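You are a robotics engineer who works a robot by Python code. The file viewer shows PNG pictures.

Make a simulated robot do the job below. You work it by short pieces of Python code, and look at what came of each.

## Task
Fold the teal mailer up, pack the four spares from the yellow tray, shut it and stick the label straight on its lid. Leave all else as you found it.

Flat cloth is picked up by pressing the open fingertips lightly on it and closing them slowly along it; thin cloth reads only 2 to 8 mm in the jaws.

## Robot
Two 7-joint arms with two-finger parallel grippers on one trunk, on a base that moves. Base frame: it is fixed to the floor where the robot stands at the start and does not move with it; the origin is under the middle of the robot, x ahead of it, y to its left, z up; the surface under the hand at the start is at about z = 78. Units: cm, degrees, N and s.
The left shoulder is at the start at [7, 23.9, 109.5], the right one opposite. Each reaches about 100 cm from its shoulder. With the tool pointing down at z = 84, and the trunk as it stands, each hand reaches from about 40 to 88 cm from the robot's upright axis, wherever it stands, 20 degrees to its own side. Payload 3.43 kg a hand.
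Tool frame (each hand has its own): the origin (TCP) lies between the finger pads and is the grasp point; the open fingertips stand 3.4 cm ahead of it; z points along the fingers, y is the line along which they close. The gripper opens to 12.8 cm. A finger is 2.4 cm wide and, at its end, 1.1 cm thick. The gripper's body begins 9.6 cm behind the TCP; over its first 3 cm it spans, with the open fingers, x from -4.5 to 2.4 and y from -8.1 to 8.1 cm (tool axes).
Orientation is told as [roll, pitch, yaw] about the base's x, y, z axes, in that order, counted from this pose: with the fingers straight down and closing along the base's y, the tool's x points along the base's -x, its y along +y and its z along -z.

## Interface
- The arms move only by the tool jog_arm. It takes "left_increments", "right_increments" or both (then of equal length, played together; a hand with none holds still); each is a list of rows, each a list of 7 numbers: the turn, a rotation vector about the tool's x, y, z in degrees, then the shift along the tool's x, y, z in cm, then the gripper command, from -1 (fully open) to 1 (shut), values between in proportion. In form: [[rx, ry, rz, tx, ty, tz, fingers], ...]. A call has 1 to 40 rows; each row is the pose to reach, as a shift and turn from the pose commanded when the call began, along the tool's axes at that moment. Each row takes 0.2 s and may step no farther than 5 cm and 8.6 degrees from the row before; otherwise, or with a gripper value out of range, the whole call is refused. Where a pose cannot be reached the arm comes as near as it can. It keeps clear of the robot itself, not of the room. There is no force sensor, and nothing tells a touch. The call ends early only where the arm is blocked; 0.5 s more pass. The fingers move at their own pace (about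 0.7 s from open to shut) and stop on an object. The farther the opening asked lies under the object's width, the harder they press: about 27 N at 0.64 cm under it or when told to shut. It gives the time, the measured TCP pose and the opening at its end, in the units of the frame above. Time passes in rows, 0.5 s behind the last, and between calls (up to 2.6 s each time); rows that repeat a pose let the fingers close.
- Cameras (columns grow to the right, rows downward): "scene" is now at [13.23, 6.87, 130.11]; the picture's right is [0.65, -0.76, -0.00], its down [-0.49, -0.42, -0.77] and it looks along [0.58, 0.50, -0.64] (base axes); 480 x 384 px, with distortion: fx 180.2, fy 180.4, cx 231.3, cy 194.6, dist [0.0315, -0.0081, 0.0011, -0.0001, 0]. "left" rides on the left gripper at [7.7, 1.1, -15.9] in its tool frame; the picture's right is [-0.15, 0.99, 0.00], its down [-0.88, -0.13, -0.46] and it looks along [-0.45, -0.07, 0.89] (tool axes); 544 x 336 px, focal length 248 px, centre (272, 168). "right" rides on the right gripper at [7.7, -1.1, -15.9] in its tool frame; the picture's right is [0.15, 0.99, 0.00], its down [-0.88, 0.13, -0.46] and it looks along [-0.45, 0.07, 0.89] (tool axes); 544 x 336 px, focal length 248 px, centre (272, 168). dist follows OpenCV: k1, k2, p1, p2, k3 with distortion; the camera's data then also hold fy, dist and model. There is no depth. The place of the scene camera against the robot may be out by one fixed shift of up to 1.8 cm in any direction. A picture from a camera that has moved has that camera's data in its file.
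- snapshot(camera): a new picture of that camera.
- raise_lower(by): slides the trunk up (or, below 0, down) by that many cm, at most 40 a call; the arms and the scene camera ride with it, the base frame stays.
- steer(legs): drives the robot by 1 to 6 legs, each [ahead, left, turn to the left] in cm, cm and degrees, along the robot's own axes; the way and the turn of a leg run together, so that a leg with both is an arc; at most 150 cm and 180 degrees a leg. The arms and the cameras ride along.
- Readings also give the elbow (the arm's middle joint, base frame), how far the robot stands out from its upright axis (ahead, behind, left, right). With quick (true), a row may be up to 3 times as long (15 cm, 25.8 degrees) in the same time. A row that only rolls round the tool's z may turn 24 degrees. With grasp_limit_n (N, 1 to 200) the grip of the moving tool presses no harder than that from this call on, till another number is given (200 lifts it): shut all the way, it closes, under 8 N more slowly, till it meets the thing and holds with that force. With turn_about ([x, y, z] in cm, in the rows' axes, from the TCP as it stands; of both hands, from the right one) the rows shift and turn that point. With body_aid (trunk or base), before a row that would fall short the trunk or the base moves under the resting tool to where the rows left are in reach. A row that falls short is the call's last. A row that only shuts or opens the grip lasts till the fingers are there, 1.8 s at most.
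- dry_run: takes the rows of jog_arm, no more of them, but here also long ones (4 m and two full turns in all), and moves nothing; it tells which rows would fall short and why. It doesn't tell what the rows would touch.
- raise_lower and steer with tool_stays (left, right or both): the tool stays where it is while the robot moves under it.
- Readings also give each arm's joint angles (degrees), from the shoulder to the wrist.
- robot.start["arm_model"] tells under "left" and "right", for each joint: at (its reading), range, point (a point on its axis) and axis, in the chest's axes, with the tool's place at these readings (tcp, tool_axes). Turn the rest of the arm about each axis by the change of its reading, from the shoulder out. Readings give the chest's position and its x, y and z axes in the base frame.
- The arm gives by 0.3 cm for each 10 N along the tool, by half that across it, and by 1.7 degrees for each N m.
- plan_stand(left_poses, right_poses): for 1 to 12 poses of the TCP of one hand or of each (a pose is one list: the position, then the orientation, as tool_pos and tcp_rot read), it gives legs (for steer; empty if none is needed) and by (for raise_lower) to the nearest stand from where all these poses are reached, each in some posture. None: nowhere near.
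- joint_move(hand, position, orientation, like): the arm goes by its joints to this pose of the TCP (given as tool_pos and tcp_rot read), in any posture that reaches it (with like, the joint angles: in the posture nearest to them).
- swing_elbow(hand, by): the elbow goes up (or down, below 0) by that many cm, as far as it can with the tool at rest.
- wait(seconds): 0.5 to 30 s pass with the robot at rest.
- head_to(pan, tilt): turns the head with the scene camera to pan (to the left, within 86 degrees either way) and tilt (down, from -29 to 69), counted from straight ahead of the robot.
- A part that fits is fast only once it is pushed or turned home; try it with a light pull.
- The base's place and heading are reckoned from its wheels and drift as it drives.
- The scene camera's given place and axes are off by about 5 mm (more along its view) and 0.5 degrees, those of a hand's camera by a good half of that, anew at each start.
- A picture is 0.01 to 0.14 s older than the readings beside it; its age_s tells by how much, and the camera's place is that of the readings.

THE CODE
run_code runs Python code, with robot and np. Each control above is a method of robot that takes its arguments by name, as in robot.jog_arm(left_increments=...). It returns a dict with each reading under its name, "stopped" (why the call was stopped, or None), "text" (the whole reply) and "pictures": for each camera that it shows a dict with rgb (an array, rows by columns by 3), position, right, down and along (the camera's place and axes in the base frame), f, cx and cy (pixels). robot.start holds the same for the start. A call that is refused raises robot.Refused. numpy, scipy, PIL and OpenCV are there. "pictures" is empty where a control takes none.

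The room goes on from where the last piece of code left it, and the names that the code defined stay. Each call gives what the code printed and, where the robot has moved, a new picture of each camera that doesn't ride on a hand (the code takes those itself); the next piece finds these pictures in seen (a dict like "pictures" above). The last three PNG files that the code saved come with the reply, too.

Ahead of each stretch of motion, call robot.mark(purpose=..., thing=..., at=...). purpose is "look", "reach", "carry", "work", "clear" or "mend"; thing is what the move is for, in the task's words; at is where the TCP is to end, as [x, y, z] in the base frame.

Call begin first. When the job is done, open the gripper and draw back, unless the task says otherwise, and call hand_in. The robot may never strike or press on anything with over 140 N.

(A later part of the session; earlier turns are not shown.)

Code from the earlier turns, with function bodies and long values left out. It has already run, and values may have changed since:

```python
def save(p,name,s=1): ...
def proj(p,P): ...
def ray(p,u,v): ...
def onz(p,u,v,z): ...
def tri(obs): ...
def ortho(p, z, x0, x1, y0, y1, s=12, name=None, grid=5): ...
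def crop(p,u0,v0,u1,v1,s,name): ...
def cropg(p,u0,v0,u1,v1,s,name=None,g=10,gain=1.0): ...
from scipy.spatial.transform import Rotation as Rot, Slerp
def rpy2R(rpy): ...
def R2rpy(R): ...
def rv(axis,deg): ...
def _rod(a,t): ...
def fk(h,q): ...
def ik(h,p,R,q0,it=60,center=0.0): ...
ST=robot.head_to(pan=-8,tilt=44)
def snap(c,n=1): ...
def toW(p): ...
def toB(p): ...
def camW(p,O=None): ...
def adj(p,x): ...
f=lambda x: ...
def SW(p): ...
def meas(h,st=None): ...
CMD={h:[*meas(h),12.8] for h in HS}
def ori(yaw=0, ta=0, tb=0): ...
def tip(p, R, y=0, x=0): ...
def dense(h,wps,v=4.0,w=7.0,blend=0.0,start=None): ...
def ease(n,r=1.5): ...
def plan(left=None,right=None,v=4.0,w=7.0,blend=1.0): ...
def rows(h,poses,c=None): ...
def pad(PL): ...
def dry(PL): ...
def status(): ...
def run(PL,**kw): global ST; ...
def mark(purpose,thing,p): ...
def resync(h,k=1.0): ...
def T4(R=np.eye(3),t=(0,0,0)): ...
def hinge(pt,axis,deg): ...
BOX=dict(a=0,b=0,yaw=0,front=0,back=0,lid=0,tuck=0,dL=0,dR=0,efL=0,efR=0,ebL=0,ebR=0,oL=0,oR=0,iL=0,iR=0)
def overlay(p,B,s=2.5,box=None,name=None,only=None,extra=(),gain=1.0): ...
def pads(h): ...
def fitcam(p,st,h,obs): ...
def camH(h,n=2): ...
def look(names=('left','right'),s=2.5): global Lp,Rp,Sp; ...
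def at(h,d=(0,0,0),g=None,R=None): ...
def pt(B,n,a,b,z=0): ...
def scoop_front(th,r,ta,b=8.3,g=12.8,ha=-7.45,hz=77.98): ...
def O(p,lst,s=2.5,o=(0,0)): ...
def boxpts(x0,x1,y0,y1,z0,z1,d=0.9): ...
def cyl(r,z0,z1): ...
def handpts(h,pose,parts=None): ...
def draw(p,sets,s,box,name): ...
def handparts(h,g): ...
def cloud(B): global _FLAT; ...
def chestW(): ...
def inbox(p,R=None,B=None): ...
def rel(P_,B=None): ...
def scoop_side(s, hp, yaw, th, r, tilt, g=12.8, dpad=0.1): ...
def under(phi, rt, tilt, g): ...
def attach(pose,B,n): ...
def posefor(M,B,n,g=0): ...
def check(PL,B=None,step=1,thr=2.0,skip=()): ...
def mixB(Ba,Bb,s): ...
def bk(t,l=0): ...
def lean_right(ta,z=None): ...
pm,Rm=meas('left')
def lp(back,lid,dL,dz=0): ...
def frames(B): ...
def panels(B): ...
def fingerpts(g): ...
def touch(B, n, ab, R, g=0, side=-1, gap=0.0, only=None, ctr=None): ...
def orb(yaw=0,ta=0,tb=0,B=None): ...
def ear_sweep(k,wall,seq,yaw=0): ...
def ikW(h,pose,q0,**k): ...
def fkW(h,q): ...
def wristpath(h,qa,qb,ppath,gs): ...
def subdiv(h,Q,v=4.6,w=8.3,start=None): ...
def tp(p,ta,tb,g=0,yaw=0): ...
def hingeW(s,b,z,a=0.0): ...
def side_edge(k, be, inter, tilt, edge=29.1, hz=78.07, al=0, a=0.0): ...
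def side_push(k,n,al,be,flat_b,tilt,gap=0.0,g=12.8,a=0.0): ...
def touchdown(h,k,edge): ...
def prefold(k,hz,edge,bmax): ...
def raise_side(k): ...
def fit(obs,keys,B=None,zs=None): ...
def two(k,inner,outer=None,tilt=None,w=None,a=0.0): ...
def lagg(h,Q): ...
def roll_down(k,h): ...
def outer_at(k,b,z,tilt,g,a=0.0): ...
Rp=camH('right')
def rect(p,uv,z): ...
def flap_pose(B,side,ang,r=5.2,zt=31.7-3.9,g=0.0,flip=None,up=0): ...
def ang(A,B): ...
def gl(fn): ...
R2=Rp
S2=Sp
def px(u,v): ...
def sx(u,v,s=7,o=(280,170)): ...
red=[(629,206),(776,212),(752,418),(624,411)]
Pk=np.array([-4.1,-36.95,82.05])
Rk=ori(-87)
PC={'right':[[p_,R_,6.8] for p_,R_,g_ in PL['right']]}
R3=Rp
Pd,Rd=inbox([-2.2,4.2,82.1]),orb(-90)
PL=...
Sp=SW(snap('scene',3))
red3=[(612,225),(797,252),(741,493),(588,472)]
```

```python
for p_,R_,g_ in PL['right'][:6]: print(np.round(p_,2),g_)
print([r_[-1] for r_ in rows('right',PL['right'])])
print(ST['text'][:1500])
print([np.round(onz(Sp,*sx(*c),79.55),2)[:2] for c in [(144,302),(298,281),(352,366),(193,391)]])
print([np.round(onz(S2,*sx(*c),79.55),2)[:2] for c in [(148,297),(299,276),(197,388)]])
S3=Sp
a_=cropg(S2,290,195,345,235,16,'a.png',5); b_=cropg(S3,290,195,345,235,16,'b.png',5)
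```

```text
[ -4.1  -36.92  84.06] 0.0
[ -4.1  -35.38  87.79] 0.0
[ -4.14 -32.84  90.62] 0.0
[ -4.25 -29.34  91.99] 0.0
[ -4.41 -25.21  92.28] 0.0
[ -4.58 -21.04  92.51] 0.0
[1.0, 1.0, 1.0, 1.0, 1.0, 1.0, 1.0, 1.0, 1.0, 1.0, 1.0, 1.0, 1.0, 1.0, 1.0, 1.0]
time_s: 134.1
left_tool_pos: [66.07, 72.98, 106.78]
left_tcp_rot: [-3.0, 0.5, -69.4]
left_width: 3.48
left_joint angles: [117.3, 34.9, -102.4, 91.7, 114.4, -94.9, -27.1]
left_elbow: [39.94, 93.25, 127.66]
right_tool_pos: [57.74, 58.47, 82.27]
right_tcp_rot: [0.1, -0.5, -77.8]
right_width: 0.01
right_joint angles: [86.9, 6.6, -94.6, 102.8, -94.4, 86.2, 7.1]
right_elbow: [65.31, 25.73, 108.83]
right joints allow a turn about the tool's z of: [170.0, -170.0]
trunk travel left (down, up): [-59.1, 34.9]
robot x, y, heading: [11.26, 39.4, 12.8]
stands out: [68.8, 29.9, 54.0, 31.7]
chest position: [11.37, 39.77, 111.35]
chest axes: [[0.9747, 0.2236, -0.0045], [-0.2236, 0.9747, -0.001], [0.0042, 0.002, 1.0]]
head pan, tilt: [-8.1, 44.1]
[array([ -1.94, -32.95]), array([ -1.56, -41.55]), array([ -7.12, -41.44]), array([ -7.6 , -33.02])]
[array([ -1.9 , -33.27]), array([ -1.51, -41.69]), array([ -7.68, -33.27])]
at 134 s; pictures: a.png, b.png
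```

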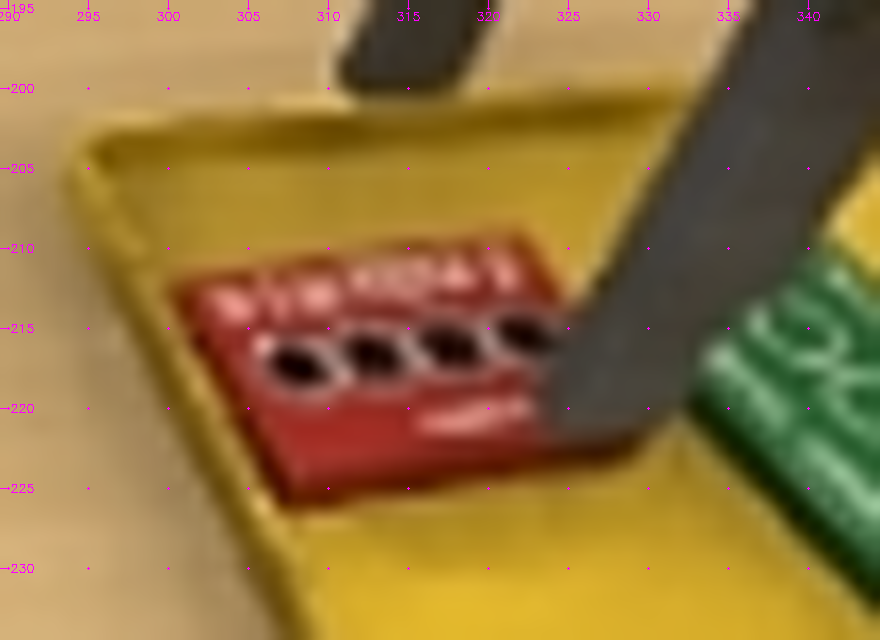

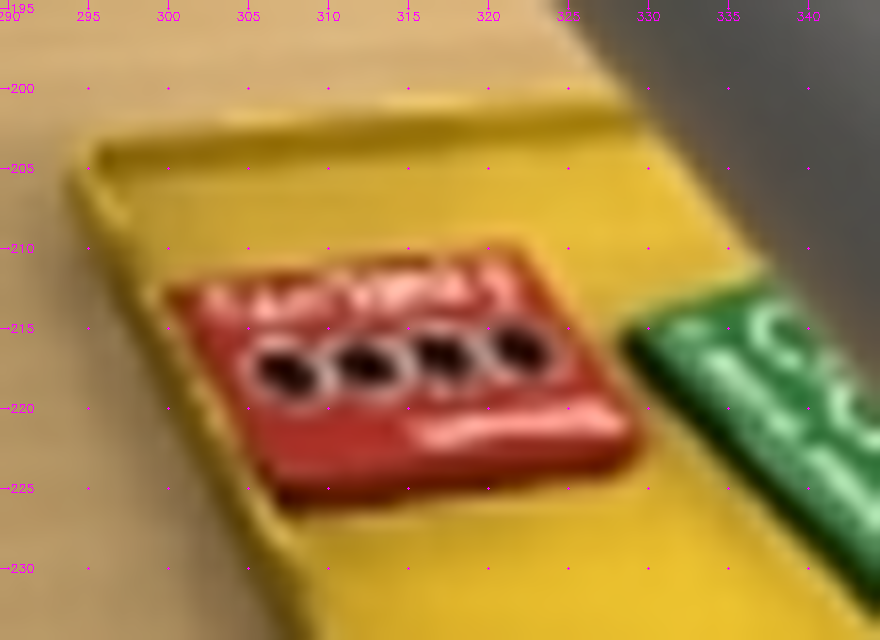

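```python
Pk=np.array([-4.05,-36.8,81.72]); Rk=ori(-87)
mark('mend','red packet of inserts, gripped again',Pk)
PL=plan(right=[(Pd+[0,-1.5,9.0],Rd,2.0),(Pd+[0,-18,10],Rd,8.0),(Pk+[0,4.5,8.5],Rk,8.0),(Pk+[0,0,3.0],Rk,8.0),(Pk,Rk,8.0,1.6)],v=4.3)
check(PL,BOX,thr=2.0)
PL['right']+= [[Pk,Rk,8.0],[Pk,Rk,0.0]]
run(PL,grasp_limit_n=22)
look(['right'])
```

```text
13 r.f+-CARD 0.2; r.f--CARD 0.1
14 r.f+-CARD 0.2; r.f--CARD 0.2
15 r.f+-CARD 0.2; r.f--CARD 0.1
end q {'right': (array([ 84,  65, -93, 118, -96,  84, -39]), array([-26., -62., 109.]))}
["right joints allow a turn about the tool's z of: [210.0, -130.0]"]
left p [  6.03  19.83 106.81] err [-0.05  0.03  0.  ] rot err [0.2 0.1 0.2] w 3.48 q [ 117   35 -102   92  114  -94  -27] elb [-15.  46. 128.]
right p [ -4.   -37.07  81.92] err [ 0.05 -0.27  0.2 ] rot err [ 0.   0.  -0.3] w 5.47 q [ 83  65 -91 118 -96  85 -39] elb [-27. -62. 109.]
t 139.3 chest z 111.67
at 139 s; pictures: scene, r.png
```

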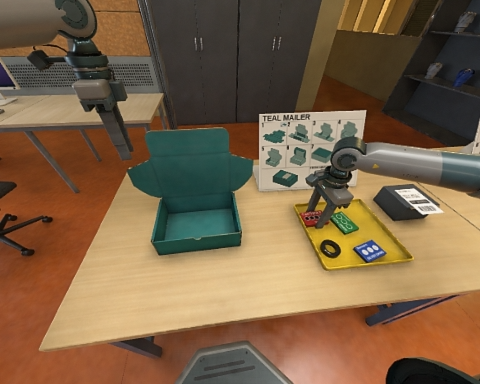

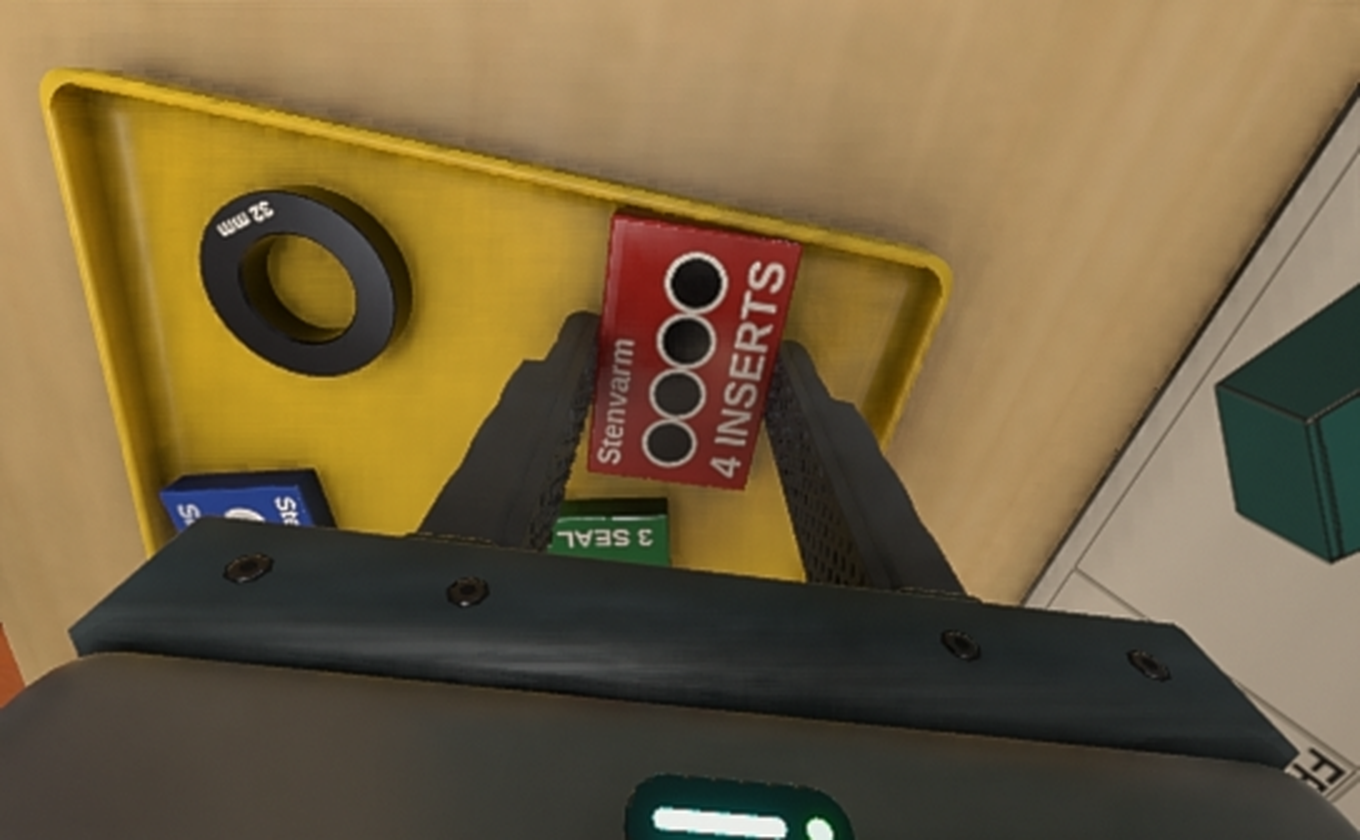

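```python
Pd,Rd=inbox([-2.1,4.1,81.85]),orb(-90)
mark('carry','red packet into the mailer',Pd)
PL={'right':[[Pk+d_,Rk,0.0] for d_ in np.array([[0,-0.6,0.6],[0,-0.9,1.6],[0,-0.9,3.2],[0,-0.7,5.5]])]}
run(PL)
if ST['right_width']>5:
    PL=plan(right=[(Pk+[0,4.0,10.3],Rk,0.0),(Pd+[0,-18,11],Rd,0.0),(Pd+[0,-1.5,9.5],Rd,0.0),(Pd+[0,0,2],Rd,0.0),(Pd,Rd,0.0,1.8)],v=4.0)
    run(PL)
look(['right'])
```

```text
["right joints allow a turn about the tool's z of: [210.0, -130.0]"]
left p [  6.05  19.83 106.8 ] err [-0.03  0.03 -0.01] rot err [0.1 0.  0.2] w 3.48 q [ 117   35 -102   92  114  -95  -27] elb [-15.  46. 128.]
right p [ -4.03 -37.6   87.13] err [ 0.02 -0.1  -0.09] rot err [ 0.1  0.1 -0.2] w 5.47 q [ 87  66 -87 119 -91  90 -40] elb [-27. -62. 111.]
t 141.2 chest z 111.66
["right joints allow a turn about the tool's z of: [170.0, -170.0]"]
left p [  6.1   20.14 106.7 ] err [ 0.02  0.33 -0.11] rot err [-0.   0.   0.2] w 3.48 q [ 117   35 -102   92  114  -95  -27] elb [-15.  46. 128.]
right p [-4.9   7.6  81.89] err [0.   0.15 0.04] rot err [-0.2 -0.1  0.1] w 5.47 q [ 86   7 -94 102 -95  87   6] elb [ -5. -26. 108.]
t 145.5 chest z 111.45
at 145 s; pictures: scene, r.png
```

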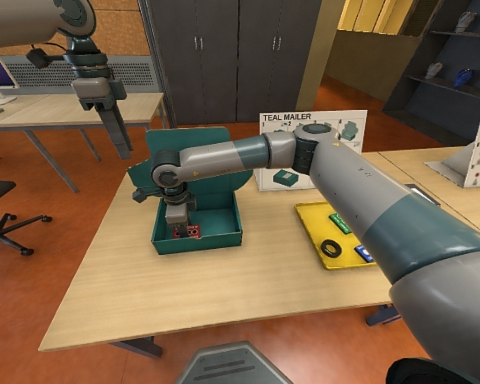

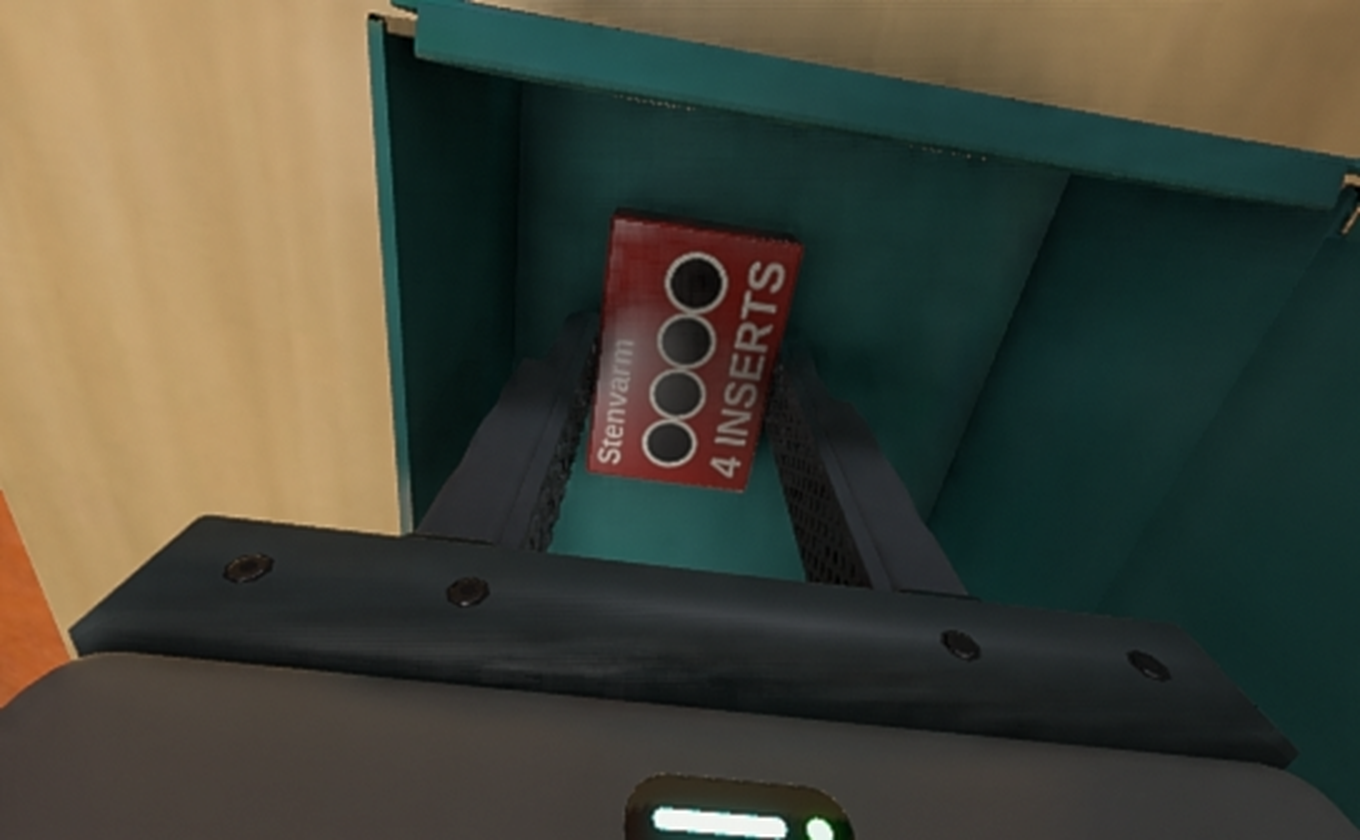

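```python
def to_pick(Pd,Rd,gopen,Pk,Rk,gk,mid=None):
    Rm=Slerp([0,1],Rot.from_matrix([Rd,Rk]))([0.55]).as_matrix()[0]
    up=np.array([Pd[0],Pd[1],91.3]); d_=np.array([Pk[0]-Pd[0],Pk[1]-Pd[1],0]); u_=d_/np.linalg.norm(d_)
    m_=mid if mid is not None else up+0.55*d_+[0,0,0.9]
    PL=plan(right=[(Pd+[0,0,3],Rd,gopen),(up+u_*1.0,Rd if mid is None else Rd,gopen),(m_,Rm,gk),(Pk-u_*3+[0,0,7],Rk,gk),(Pk+[0,0,2.6],Rk,gk),(Pk,Rk,gk,1.5)],v=4.3,w=8.0)
    return PL
Pk=np.array([-15.7,-36.5,81.8]); Rk=ori(-58)
P0=[[Pd,Rd,6.7],[Pd,Rd,6.7]]
CMDs=CMD['right']; print(CMDs)
CMD['right']=[CMDs[0],CMDs[1],6.7]
PL=to_pick(Pd,Rd,6.7,Pk,Rk,6.9)
CMD['right']=CMDs
check(PL,BOX,thr=1.5); print(len(PL['right'])); print(dry(PL)['text'][:200])
```

```text
[array([-4.9 ,  7.45, 81.85]), array([[-0.,  1.,  0.],
       [ 1.,  0.,  0.],
       [ 0.,  0., -1.]]), np.float64(0.0)]
13 r.f+-CARD 0.1; r.f--CARD 0.1
14 r.f+-CARD 0.2; r.f--CARD 0.2
15 r.f+-CARD 0.1; r.f--CARD 0.1
end q {'right': (array([  80,   75,  -91,  138, -100,   85,  -58]), array([-34., -65., 109.]))}
16
16 rows; every row is in reach
every row is in reach
at 145 s; pictures: scene
```

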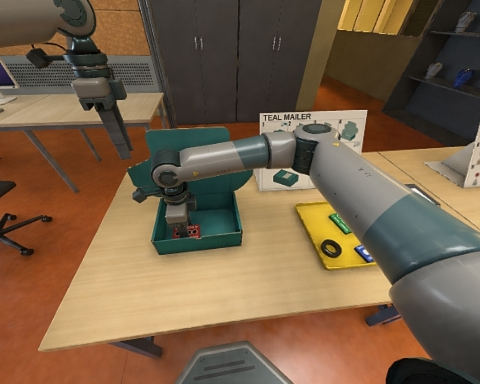

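```python
mark('clear','red packet in the mailer',Pd)
run({'right':[[Pd,Rd,6.7]]})
mark('reach','black ring (second spare)',Pk)
PL['right']+= [[Pk,Rk,6.9],[Pk,Rk,0.0]]
run(PL)
look(['right'])
```

```text
["right joints allow a turn about the tool's z of: [170.0, -170.0]"]
left p [  6.09  20.13 106.71] err [ 0.01  0.33 -0.1 ] rot err [-0.   0.   0.2] w 3.48 q [ 117   35 -102   92  114  -95  -27] elb [-15.  46. 128.]
right p [-4.97  7.54 81.96] err [-0.07  0.09  0.11] rot err [-0.2 -0.   0. ] w 6.68 q [ 86   7 -94 102 -95  87   6] elb [ -5. -26. 108.]
t 146.0 chest z 111.45
["right joints allow a turn about the tool's z of: [230.0, -110.0]"]
left p [  6.05  19.93 106.81] err [-0.04  0.13  0.  ] rot err [0.1 0.  0.2] w 3.48 q [ 117   35 -102   91  114  -95  -28] elb [-15.  45. 127.]
right p [-15.88 -36.83  81.87] err [-0.18 -0.33  0.07] rot err [ 0.1 -0.1  0. ] w 5.52 q [ 84  76 -94 138 -99  84 -59] elb [-34. -65. 109.]
t 150.6 chest z 111.06
at 151 s; pictures: scene, r.png
```

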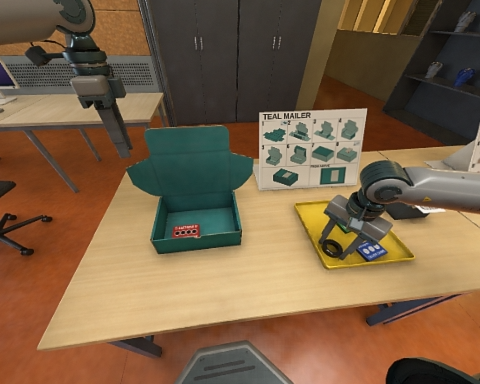

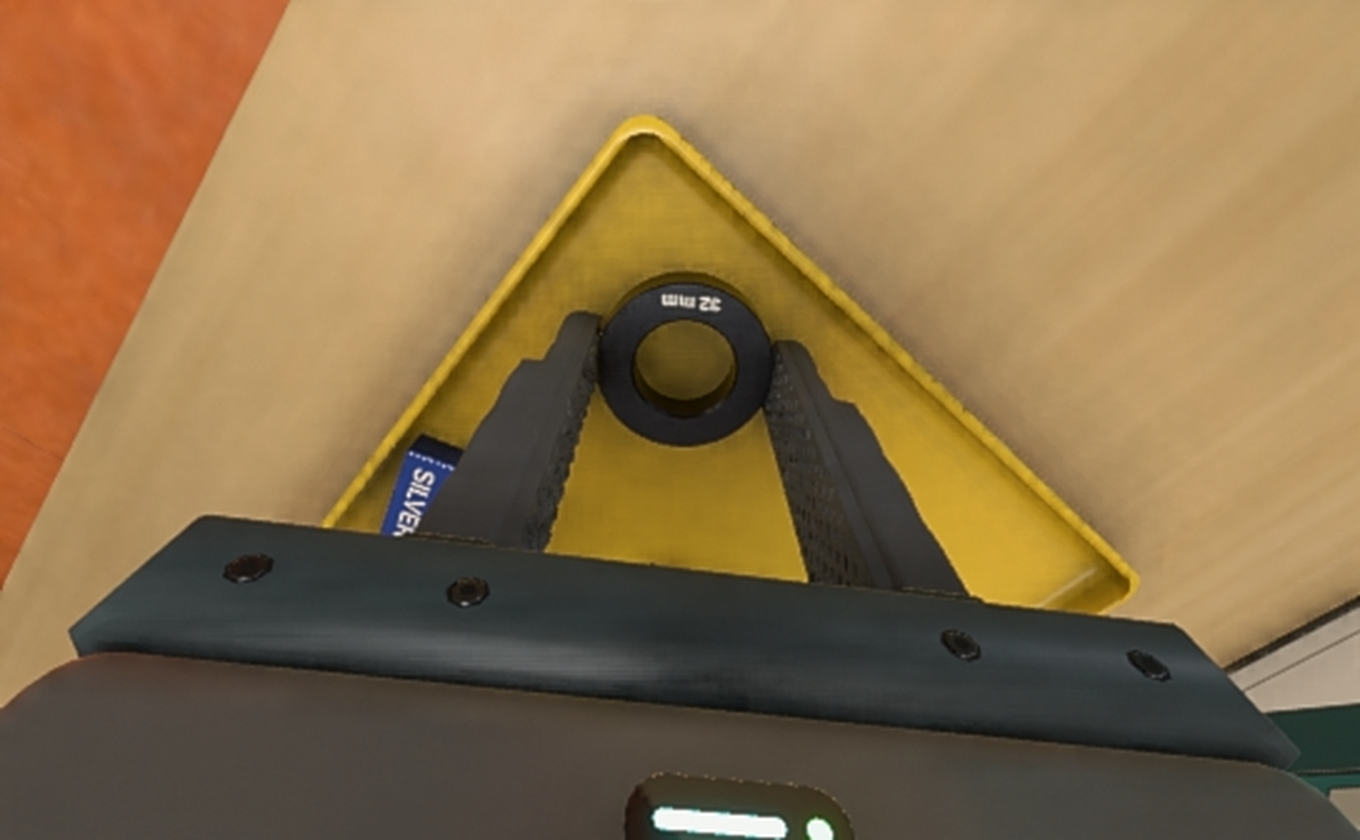

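```python
def carry(Pk,Rk,Pd,Rd,slant=(0,0)):
    s_=np.array([slant[0],slant[1],0.0])
    Rm=Slerp([0,1],Rot.from_matrix([Rk,Rd]))([0.15,0.65]).as_matrix()
    d_=np.array([Pd[0]-Pk[0],Pd[1]-Pk[1],0]); u_=d_/np.linalg.norm(d_)
    top=np.array([Pd[0],Pd[1],91.5])
    return plan(right=[(Pk+s_+[0,0,1.2],Rk,0.0,1.0),(Pk+s_+[0,0,4.5],Rk,0.0,2.6),(np.array([Pk[0],Pk[1],91.5])+u_*4,Rm[0],0.0),(top-0.4*d_+[0,0,1.2],Rm[1],0.0),(top-u_*1.2,Rd,0.0),(Pd+[0,0,2.2],Rd,0.0),(Pd,Rd,0.0,1.6)],v=4.0,w=8.0)
Pd,Rd=inbox([-3.7,-5.1,81.8]),orb(0)
PL=carry(Pk,Rk,Pd,Rd)
print([np.round(p_-Pk,1).tolist() for p_,_,_ in PL['right'][:6]],len(PL['right']))
check({'right':[[p_,R_,6.6] for p_,R_,g_ in PL['right']]},BOX,thr=1.5); print(dry(PL)['text'][:100])
```

```text
[[0.0, 0.0, 0.5], [0.0, 0.0, 2.0], [0.1, 0.5, 4.3], [0.5, 2.0, 7.1], [1.2, 4.7, 9.1], [2.1, 8.0, 10.0]] 17
0 r.f+-CARD 0.0; r.f--CARD 0.1
1 r.f+-CARD 0.1; r.f--CARD 0.1
12 r.f--iR 0.8
15 r.f+-base 0.9; r.f--base 0.9
16 r.f+-base 0.3; r.f--base 0.2
end q {'right': (array([ 85,  19, -93, 114, -96,  88, -84]), array([ -6., -36., 107.]))}
17 rows; every row is in reach
every row is in reach
at 151 s; pictures: scene
```

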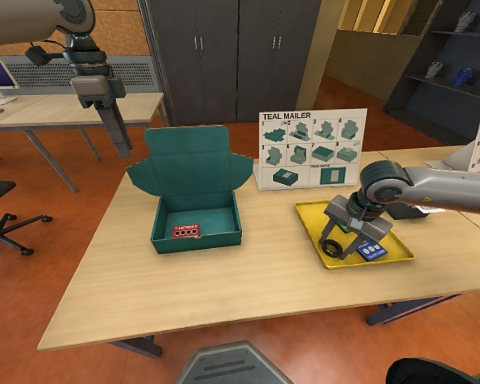

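```python
def carry(Pk,Rk,Pd,Rd,slant=(0,0),Rtop=None):
    s_=np.array([slant[0],slant[1],0.0])
    Rm=Slerp([0,1],Rot.from_matrix([Rk,Rd]))([0.15,0.65]).as_matrix()
    d_=np.array([Pd[0]-Pk[0],Pd[1]-Pk[1],0]); u_=d_/np.linalg.norm(d_)
    top=np.array([Pd[0],Pd[1],92.8])
    return plan(right=[(Pk+s_+[0,0,1.2],Rk,0.0,1.0),(Pk+s_+[0,0,4.5],Rk,0.0,2.6),(np.array([Pk[0],Pk[1],92.0])+u_*4,Rm[0],0.0),(top-0.4*d_+[0,0,0.5],Rm[1],0.0),(top+[0,0.4,0],Rd,0.0),(Pd+[0,0.1,2.2],Rd,0.0),(Pd,Rd,0.0,1.6)],v=4.0,w=8.0)
Pd=inbox([-3.7,-4.9,81.8])
PL=carry(Pk,Rk,Pd,Rd)
check({'right':[[p_,R_,5.6] for p_,R_,g_ in PL['right']]},BOX,thr=2.0)
mark('carry','black ring into the mailer',Pd)
run(PL); look(['right'])
```

```text
0 r.f+-CARD 0.1; r.f--CARD 0.1
1 r.f+-CARD 0.1; r.f--CARD 0.1
15 r.f+-base 1.0; r.f--base 1.0
16 r.f+-base 0.2; r.f--base 0.3
end q {'right': (array([ 85,  19, -93, 114, -96,  87, -84]), array([ -6., -35., 107.]))}
["right joints allow a turn about the tool's z of: [260.0, -80.0]"]
left p [  5.99  19.97 106.86] err [-0.09  0.17  0.05] rot err [-0.   0.   0.2] w 3.48 q [ 117   35 -102   92  114  -95  -27] elb [-15.  46. 128.]
right p [-6.64 -1.71 81.8 ] err [-0.14 -0.16  0.  ] rot err [-0.  -0.1 -0.1] w 5.52 q [ 85  20 -93 115 -97  88 -83] elb [ -7. -36. 107.]
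t 154.5 chest z 111.3
at 154 s; pictures: scene, r.png
```

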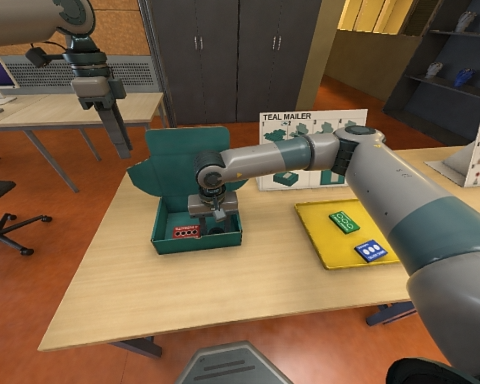

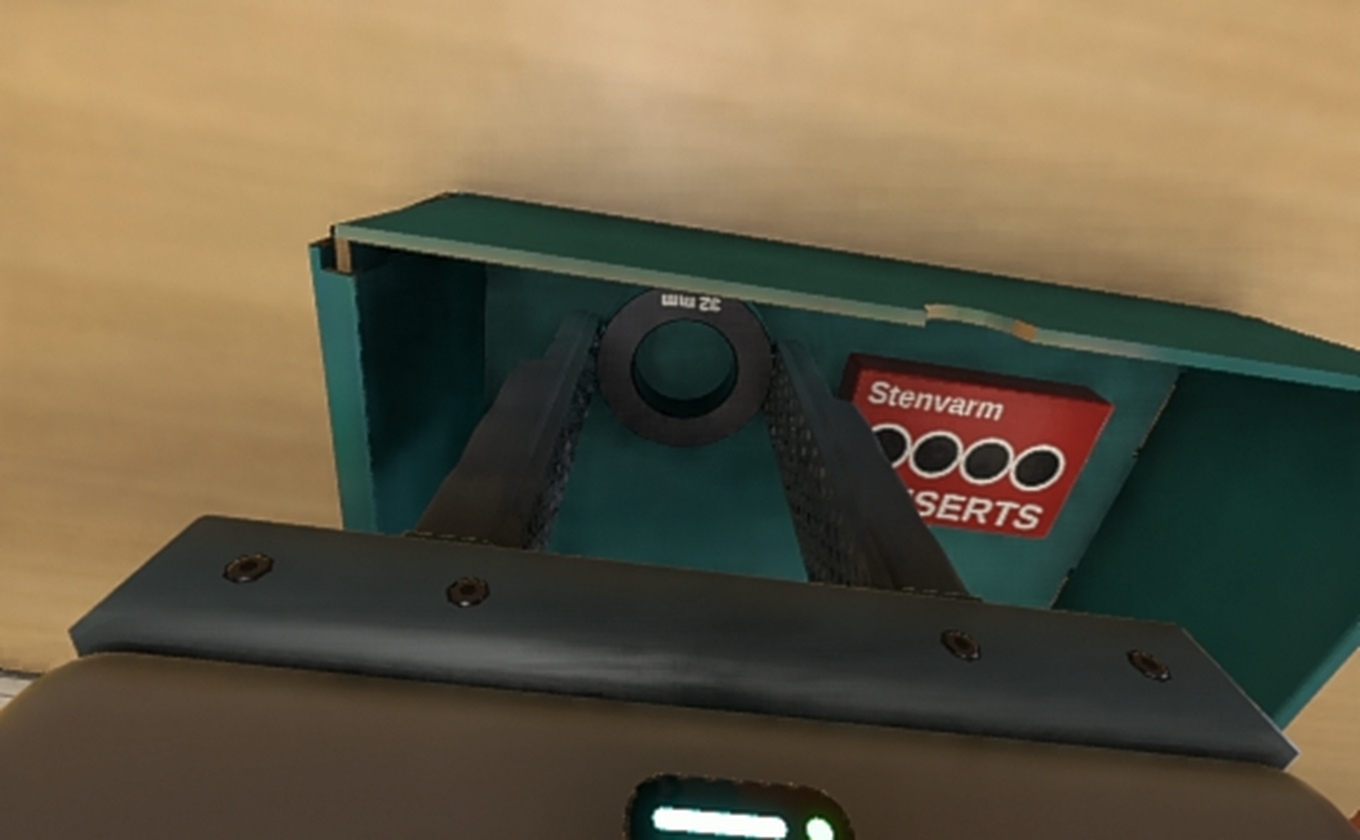

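```python
def to_pick(Pd,Rd,gopen,Pk,Rk,gk):
    CMDs=CMD['right']; CMD['right']=[CMDs[0],CMDs[1],gopen]
    Rm=Slerp([0,1],Rot.from_matrix([Rd,Rk]))([0.55]).as_matrix()[0]
    up=np.array([Pd[0],Pd[1],92.8]); d_=np.array([Pk[0]-Pd[0],Pk[1]-Pd[1],0]); u_=d_/np.linalg.norm(d_)
    PL=plan(right=[(Pd+[0,0.1,3],Rd,gopen),(up+[0,0.3,0],Rd,gopen),(up+0.5*d_,Rm,gk),(Pk-u_*3+[0,0,7],Rk,gk),(Pk+[0,0,2.6],Rk,gk),(Pk,Rk,gk,1.5)],v=4.3,w=8.0)
    CMD['right']=CMDs
    return PL
yk=12.1; ek=np.array([np.cos(np.radians(yk)),np.sin(np.radians(yk)),0])
Pk=np.array([-6.55,-46.0,81.78])-1.1*ek; Rk=ori(yk)
PL=to_pick(Pd,Rd,6.5,Pk,Rk,7.6)
check(PL,BOX,thr=1.5); d_=dry(PL)['text']; print(d_[:100])
if 'every row' in d_:
    mark('clear','black ring in the mailer',Pd)
    run({'right':[[Pd,Rd,6.5]]})
    mark('reach','green packet of seal rings (third spare)',Pk)
    PL['right']+= [[Pk,Rk,7.6],[Pk,Rk,0.0]]
    run(PL); look(['right'])
```

```text
14 r.f+-CARD 0.1; r.f--CARD 0.1
15 r.f+-CARD 0.2; r.f--CARD 0.2
16 r.f+-CARD 0.1; r.f--CARD 0.1
end q {'right': (array([  82,   77,  -90,  117,  -95,   84, -151]), array([-35., -66., 109.]))}
17 rows; every row is in reach
every row is in reach
["right joints allow a turn about the tool's z of: [260.0, -80.0]"]
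left p [  6.    19.99 106.87] err [-0.09  0.19  0.06] rot err [-0.   0.   0.2] w 3.48 q [ 117   35 -102   92  114  -95  -27] elb [-15.  46. 128.]
right p [-6.67 -1.7  81.83] err [-0.17 -0.15  0.03] rot err [ 0.   0.  -0.2] w 6.58 q [ 85  20 -93 115 -96  88 -83] elb [ -7. -36. 107.]
t 155.0 chest z 111.31
["right joints allow a turn about the tool's z of: [320.0, -20.0]"]
left p [  6.07  19.84 106.75] err [-0.02  0.04 -0.06] rot err [0.1 0.  0.2] w 3.48 q [ 117   35 -102   91  114  -95  -27] elb [-15.  46. 128.]
right p [ -7.84 -46.37  81.99] err [-0.22 -0.14  0.21] rot err [-0.1 -0.  -0.1] w 5.62 q [  80   78  -88  118  -95   84 -151] elb [-36. -66. 109.]
t 159.9 chest z 111.11
at 160 s; pictures: scene, r.png
```

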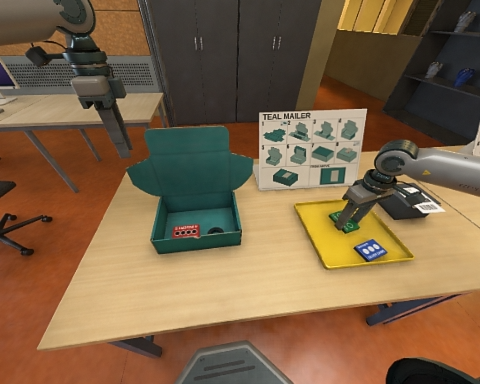

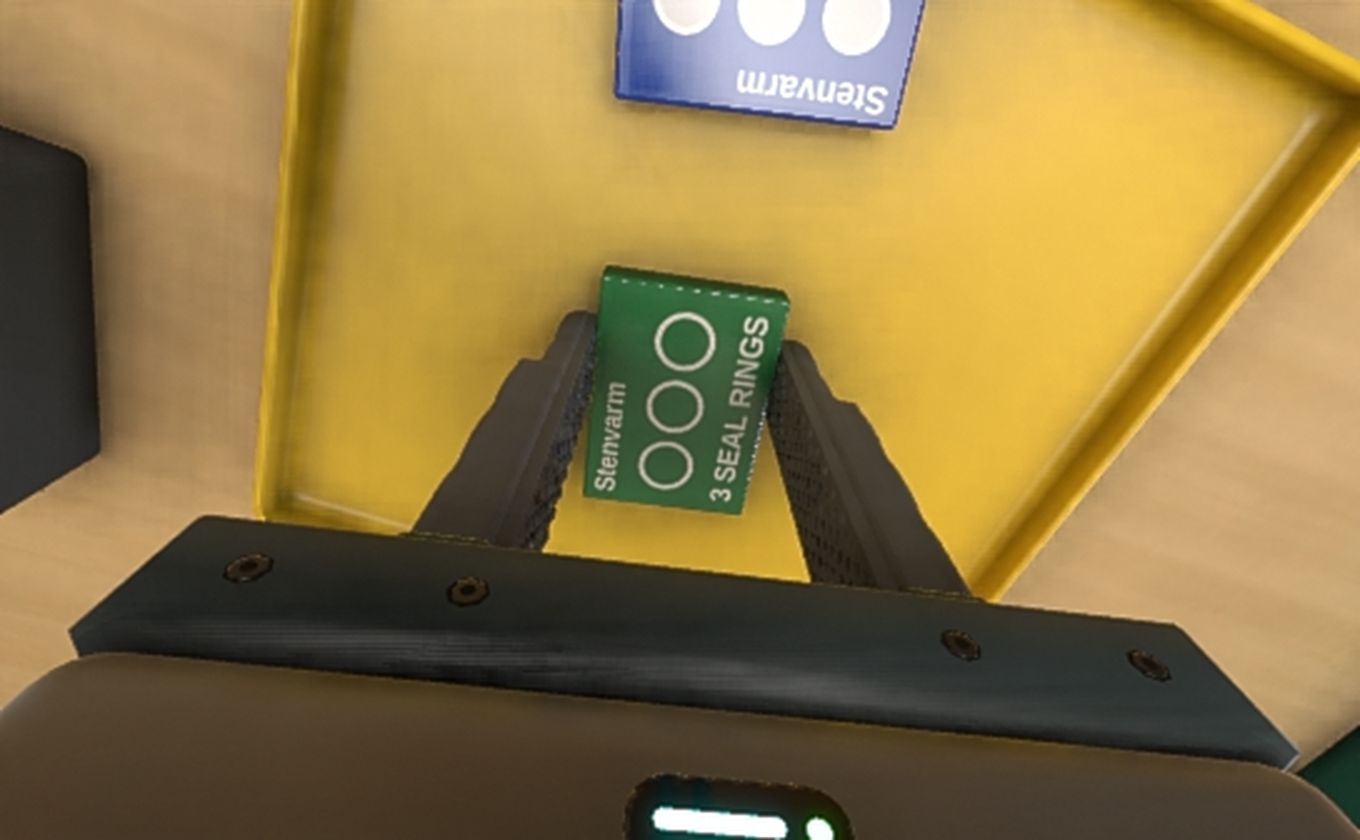

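```python
R4=Rp; S4=SW(snap('scene',3))
g4=np.array([onz(R4,*px(*c),79.55) for c in [(602,276),(790,302),(741,514),(584,495)]]); print(g4.round(2))
pm,Rm_,_=meas('right'); loc=(g4-pm)@Rm_; print(loc.round(2), loc.mean(0).round(2))
print('blue',[np.round(onz(R4,*px(*c),79.55),2)[:2] for c in [(614,97),(896,129),(618,0),(925,0)]])
Pd,Rd=inbox([3.45+loc.mean(0)[0]+0.1,-4.9,81.9]),orb(0); print(rel(Pd))
PL=carry(Pk,Rk,Pd,Rd)
check({'right':[[p_,R_,6.4] for p_,R_,g_ in PL['right']]},BOX,thr=2.0); print(dry(PL)['text'][:100])
```

```text
[[ -9.92 -49.89  79.55]
 [-11.14 -44.34  79.55]
 [ -3.42 -42.68  79.55]
 [ -2.25 -48.19  79.55]]
Traceback (most recent call last):
  File "code100", line 3, in <module>
    pm,Rm_,_=meas('right'); loc=(g4-pm)@Rm_; print(loc.round(2), loc.mean(0).round(2))
    ^^^^^^^^
ValueError: not enough values to unpack (expected 3, got 2)
at 160 s; pictures: none, as the robot has not moved
```

```python
pm,Rm_=meas('right'); loc=(g4-pm)@Rm_; print(loc.round(2), loc.mean(0).round(2))
print('blue',[np.round(onz(R4,*px(*c),79.55),2)[:2] for c in [(614,97),(896,129),(618,0),(925,0)]])
Pd,Rd=inbox([3.45+loc.mean(0)[0]+0.1,-4.9,81.9]),orb(0); print(rel(Pd))
PL=carry(Pk,Rk,Pd,Rd)
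check({'right':[[p_,R_,6.4] for p_,R_,g_ in PL['right']]},BOX,thr=2.0); print(dry(PL)['text'][:100])
```

```text
[[ 2.76 -3.    2.45]
 [ 2.81  2.68  2.44]
 [-5.09  2.71  2.44]
 [-5.1  -2.93  2.45]] [-1.16 -0.14  2.44]
blue [array([-14.54, -50.98]), array([-16.44, -43.69]), array([-16.59, -51.53]), array([-19.23, -44.45])]
[ 2.39 -4.9  81.9 ]
0 r.f+-CARD 0.1; r.f--CARD 0.1
1 r.f+-CARD 0.1; r.f--CARD 0.1
18 r.body-lid 2.0; r.body-dR 2.0
19 r.f+-base 0.4; r.f--base 0.4; r.body-lid 1.9; r.body-dR 1.9
end q {'right': (array([ 84,  18, -91, 103, -96,  89, -95]), array([ -6., -35., 106.]))}
20 rows; every row is in reach
every row is in reach
at 160 s; pictures: scene
```

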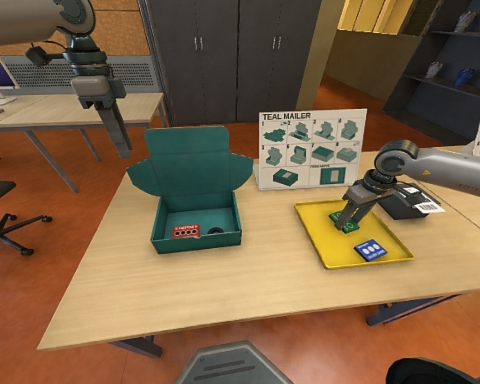

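```python
mark('carry','green packet into the mailer',Pd)
run(PL); look(['right'])
```

```text
["right joints allow a turn about the tool's z of: [270.0, -70.0]"]
left p [  6.04  20.01 106.79] err [-0.04  0.2  -0.02] rot err [-0.   0.   0.2] w 3.48 q [ 118   35 -102   91  115  -96  -27] elb [-15.  45. 127.]
right p [-0.53 -1.44 81.86] err [-0.12  0.11 -0.04] rot err [-0.1  0.1 -0. ] w 5.61 q [ 86  19 -92 105 -95  88 -94] elb [ -6. -35. 108.]
t 164.4 chest z 110.63
at 164 s; pictures: scene, r.png
```

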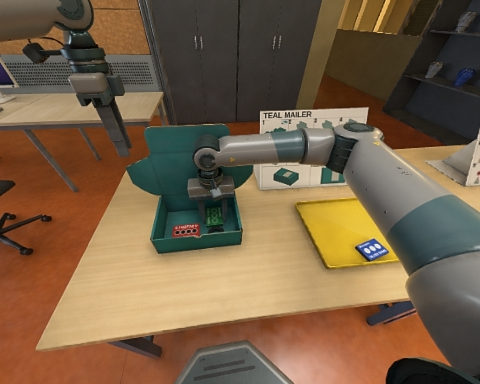

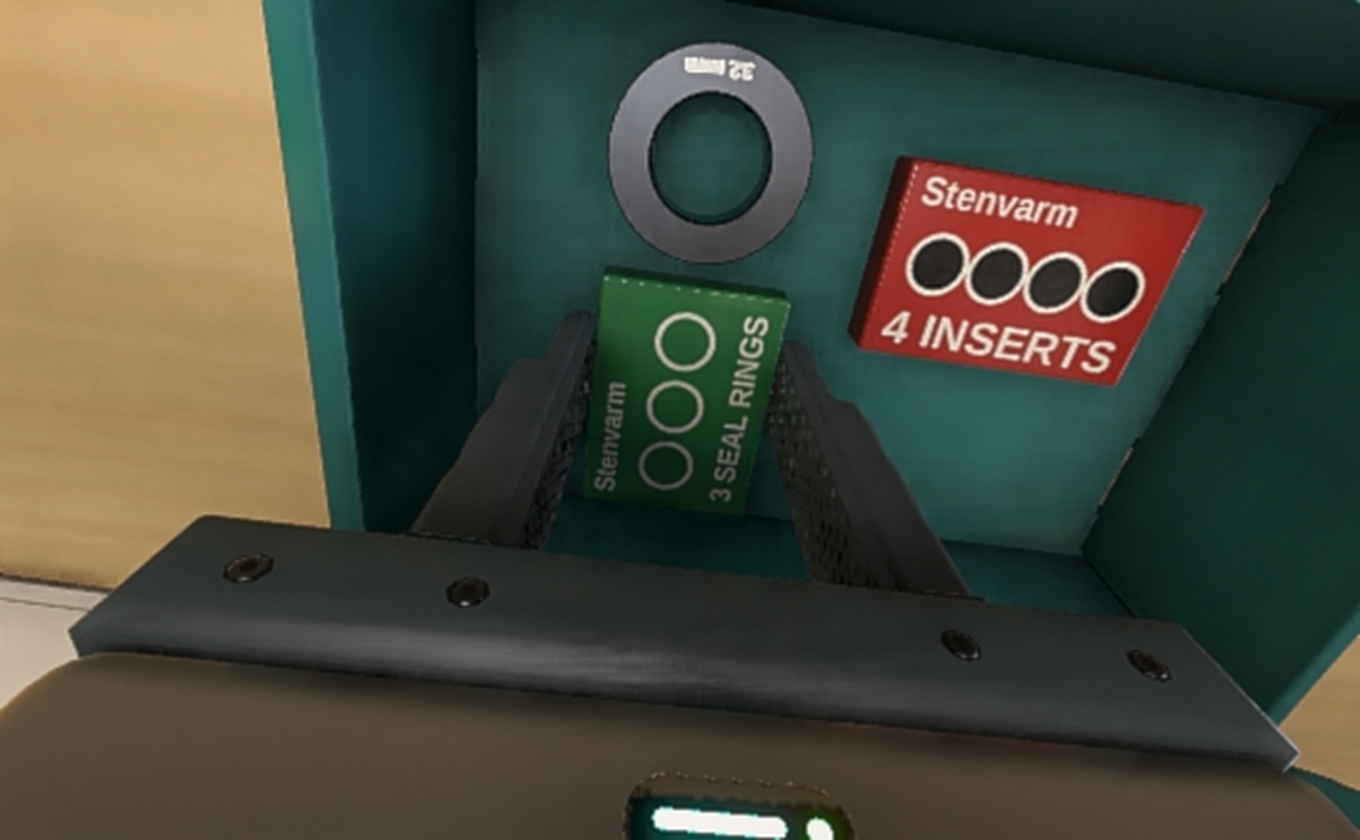

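```python
yk=14.6; ek=np.array([np.cos(np.radians(yk)),np.sin(np.radians(yk)),0])
Rk=Rot.from_euler('z',yk,degrees=True).as_matrix()@ori(0,5,0)
Tk=np.array([-17.65,-47.9,78.45]); Pk=Tk-3.4*Rk[:,2]; print(Pk)
PL=to_pick(Pd,Rd,6.6,Pk,Rk,9.1)
check(PL,BOX,thr=1.5); d_=dry(PL)['text']; print(d_[:100])
if 'every row' in d_:
    mark('clear','green packet in the mailer',Pd)
    run({'right':[[Pd,Rd,6.6]]})
    mark('reach','blue packet (fourth spare)',Pk)
    PL['right']+= [[Pk,Rk,9.1],[Pk,Rk,0.0]]
    run(PL); look(['right'])
```

```text
[-17.94 -47.97  81.84]
15 r.f+-CARD 0.1; r.f--CARD 0.1
16 r.f+-CARD 0.1; r.f--CARD 0.1
17 r.f+-CARD 0.1; r.f--CARD 0.1
end q {'right': (array([  82,   94,  -93,  134,  -99,   78, -154]), array([-47., -68., 110.]))}
18 rows; every row is in reach
every row is in reach
["right joints allow a turn about the tool's z of: [270.0, -70.0]"]
left p [  6.04  20.01 106.79] err [-0.04  0.2  -0.02] rot err [-0.   0.   0.2] w 3.48 q [ 118   35 -102   91  115  -96  -27] elb [-16.  45. 127.]
right p [-0.55 -1.47 81.86] err [-0.15  0.08 -0.04] rot err [-0.1  0.2 -0. ] w 6.61 q [ 86  19 -92 105 -95  88 -94] elb [ -6. -35. 108.]
t 165.0 chest z 110.63
["right joints allow a turn about the tool's z of: [320.0, -10.0]"]
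left p [  6.02  19.82 106.81] err [-0.06  0.01  0.  ] rot err [0.1 0.  0.2] w 3.48 q [ 118   35 -103   91  115  -95  -28] elb [-15.  45. 127.]
right p [-18.17 -48.09  81.99] err [-0.24 -0.12  0.15] rot err [-0.   0.2 -0.3] w 7.41 q [  78   95  -90  134 -100   77 -154] elb [-48. -68. 111.]
t 169.8 chest z 111.17
at 170 s; pictures: scene, r.png
```

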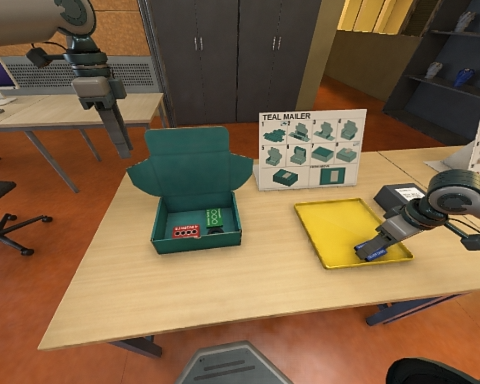

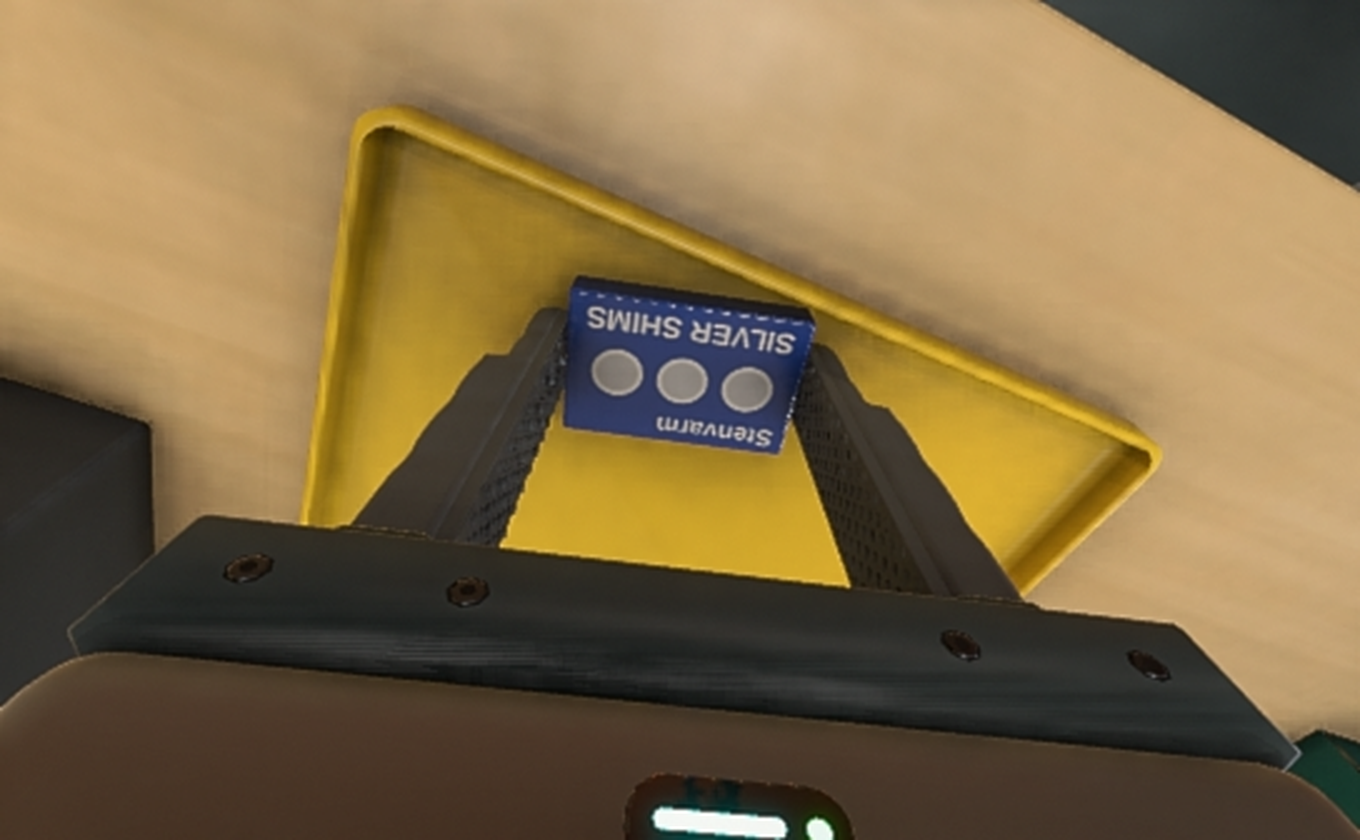

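```python
R5=Rp; S5=SW(snap('scene',3))
g5=np.array([onz(R5,*px(*c),79.55) for c in [(571,289),(816,323),(779,454),(564,425)]]); print(g5.round(2))
pm,Rm_=meas('right'); loc=(g5-pm)@Rm_; print(loc.round(2), loc.mean(0).round(2))
Rd=orb(0,5,0); Pd=inbox([3.7,3.85,81.95])-np.array([(Rd@loc.mean(0))[0],0,0])+[0.1,0,0]; print(rel(Pd))
PL=carry(Pk,Rk,Pd,Rd,slant=(1.1,0))
PL['right']=[[Pk+[0.7,0,0.15],Rk,0.0]]+[[p_ if i>1 else np.array([Pk[0]+1.1,p_[1],p_[2]]),R_,g_] for i,(p_,R_,g_) in enumerate(PL['right'])]
print([np.round(p_-Pk,1).tolist() for p_,_,_ in PL['right'][:6]],len(PL['right']))
check({'right':[[p_,R_,8.1] for p_,R_,g_ in PL['right']]},BOX,thr=2.5); print(dry(PL)['text'][:100])
```

```text
[[-19.23 -52.13  79.55]
 [-21.13 -44.87  79.55]
 [-16.31 -43.64  79.55]
 [-14.51 -50.9   79.55]]
[[ 2.21 -3.66  2.26]
 [ 2.27  3.84  2.26]
 [-2.69  3.85  2.67]
 [-2.65 -3.63  2.67]] [-0.21  0.1   2.47]
[ 3.37  3.85 81.95]
[[0.7, 0.0, 0.2], [1.1, 0.0, 0.4], [1.1, 0.0, 1.5], [1.1, 0.2, 3.5], [1.2, 1.4, 6.4], [1.5, 3.8, 9.0]] 24
0 r.f+-CARD 0.2; r.f--CARD 0.2
1 r.f+-CARD 0.2; r.f--CARD 0.2
2 r.f+-CARD 0.1; r.f--CARD 0.2
3 r.f+-CARD 0.5; r.f--CARD 0.6
20 r.body-lid 2.1; r.body-dL 2.2
21 r.body-lid 2.0; r.body-dL 2.0
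22 r.body-lid 1.9; r.body-dL 1.9
23 r.f+-base 0.3; r.f--base 0.3; r.body-lid 1.8; r.body-dL 1.9
end q {'right': (array([  84,    7,  -91,   95, -101,   89,  -91]), array([ -5., -26., 106.]))}
24 rows; every row is in reach
every row is in reach
at 170 s; pictures: scene
```

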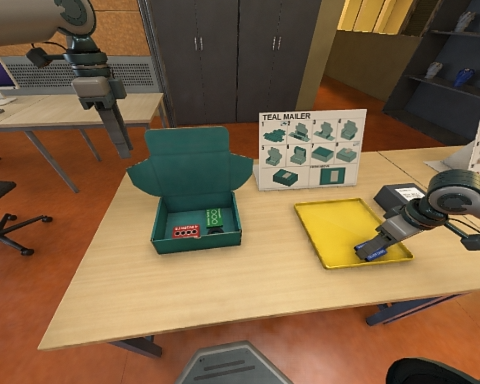

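```python
mark('carry','blue packet into the mailer',Pd)
run(PL); look(['right','left'])
```

```text
["right joints allow a turn about the tool's z of: [270.0, -80.0]"]
left p [  5.92  20.02 106.79] err [-0.16  0.22 -0.02] rot err [-0.   0.   0.2] w 3.48 q [ 117   35 -102   92  114  -95  -27] elb [-15.  45. 128.]
right p [ 0.51  7.2  81.92] err [-0.07  0.   -0.03] rot err [-0.1  0.2 -0.3] w 7.41 q [  85    7  -93   97 -100   87  -89] elb [ -5. -27. 107.]
t 175.0 chest z 111.36
at 175 s; pictures: scene, l.png, r.png
```

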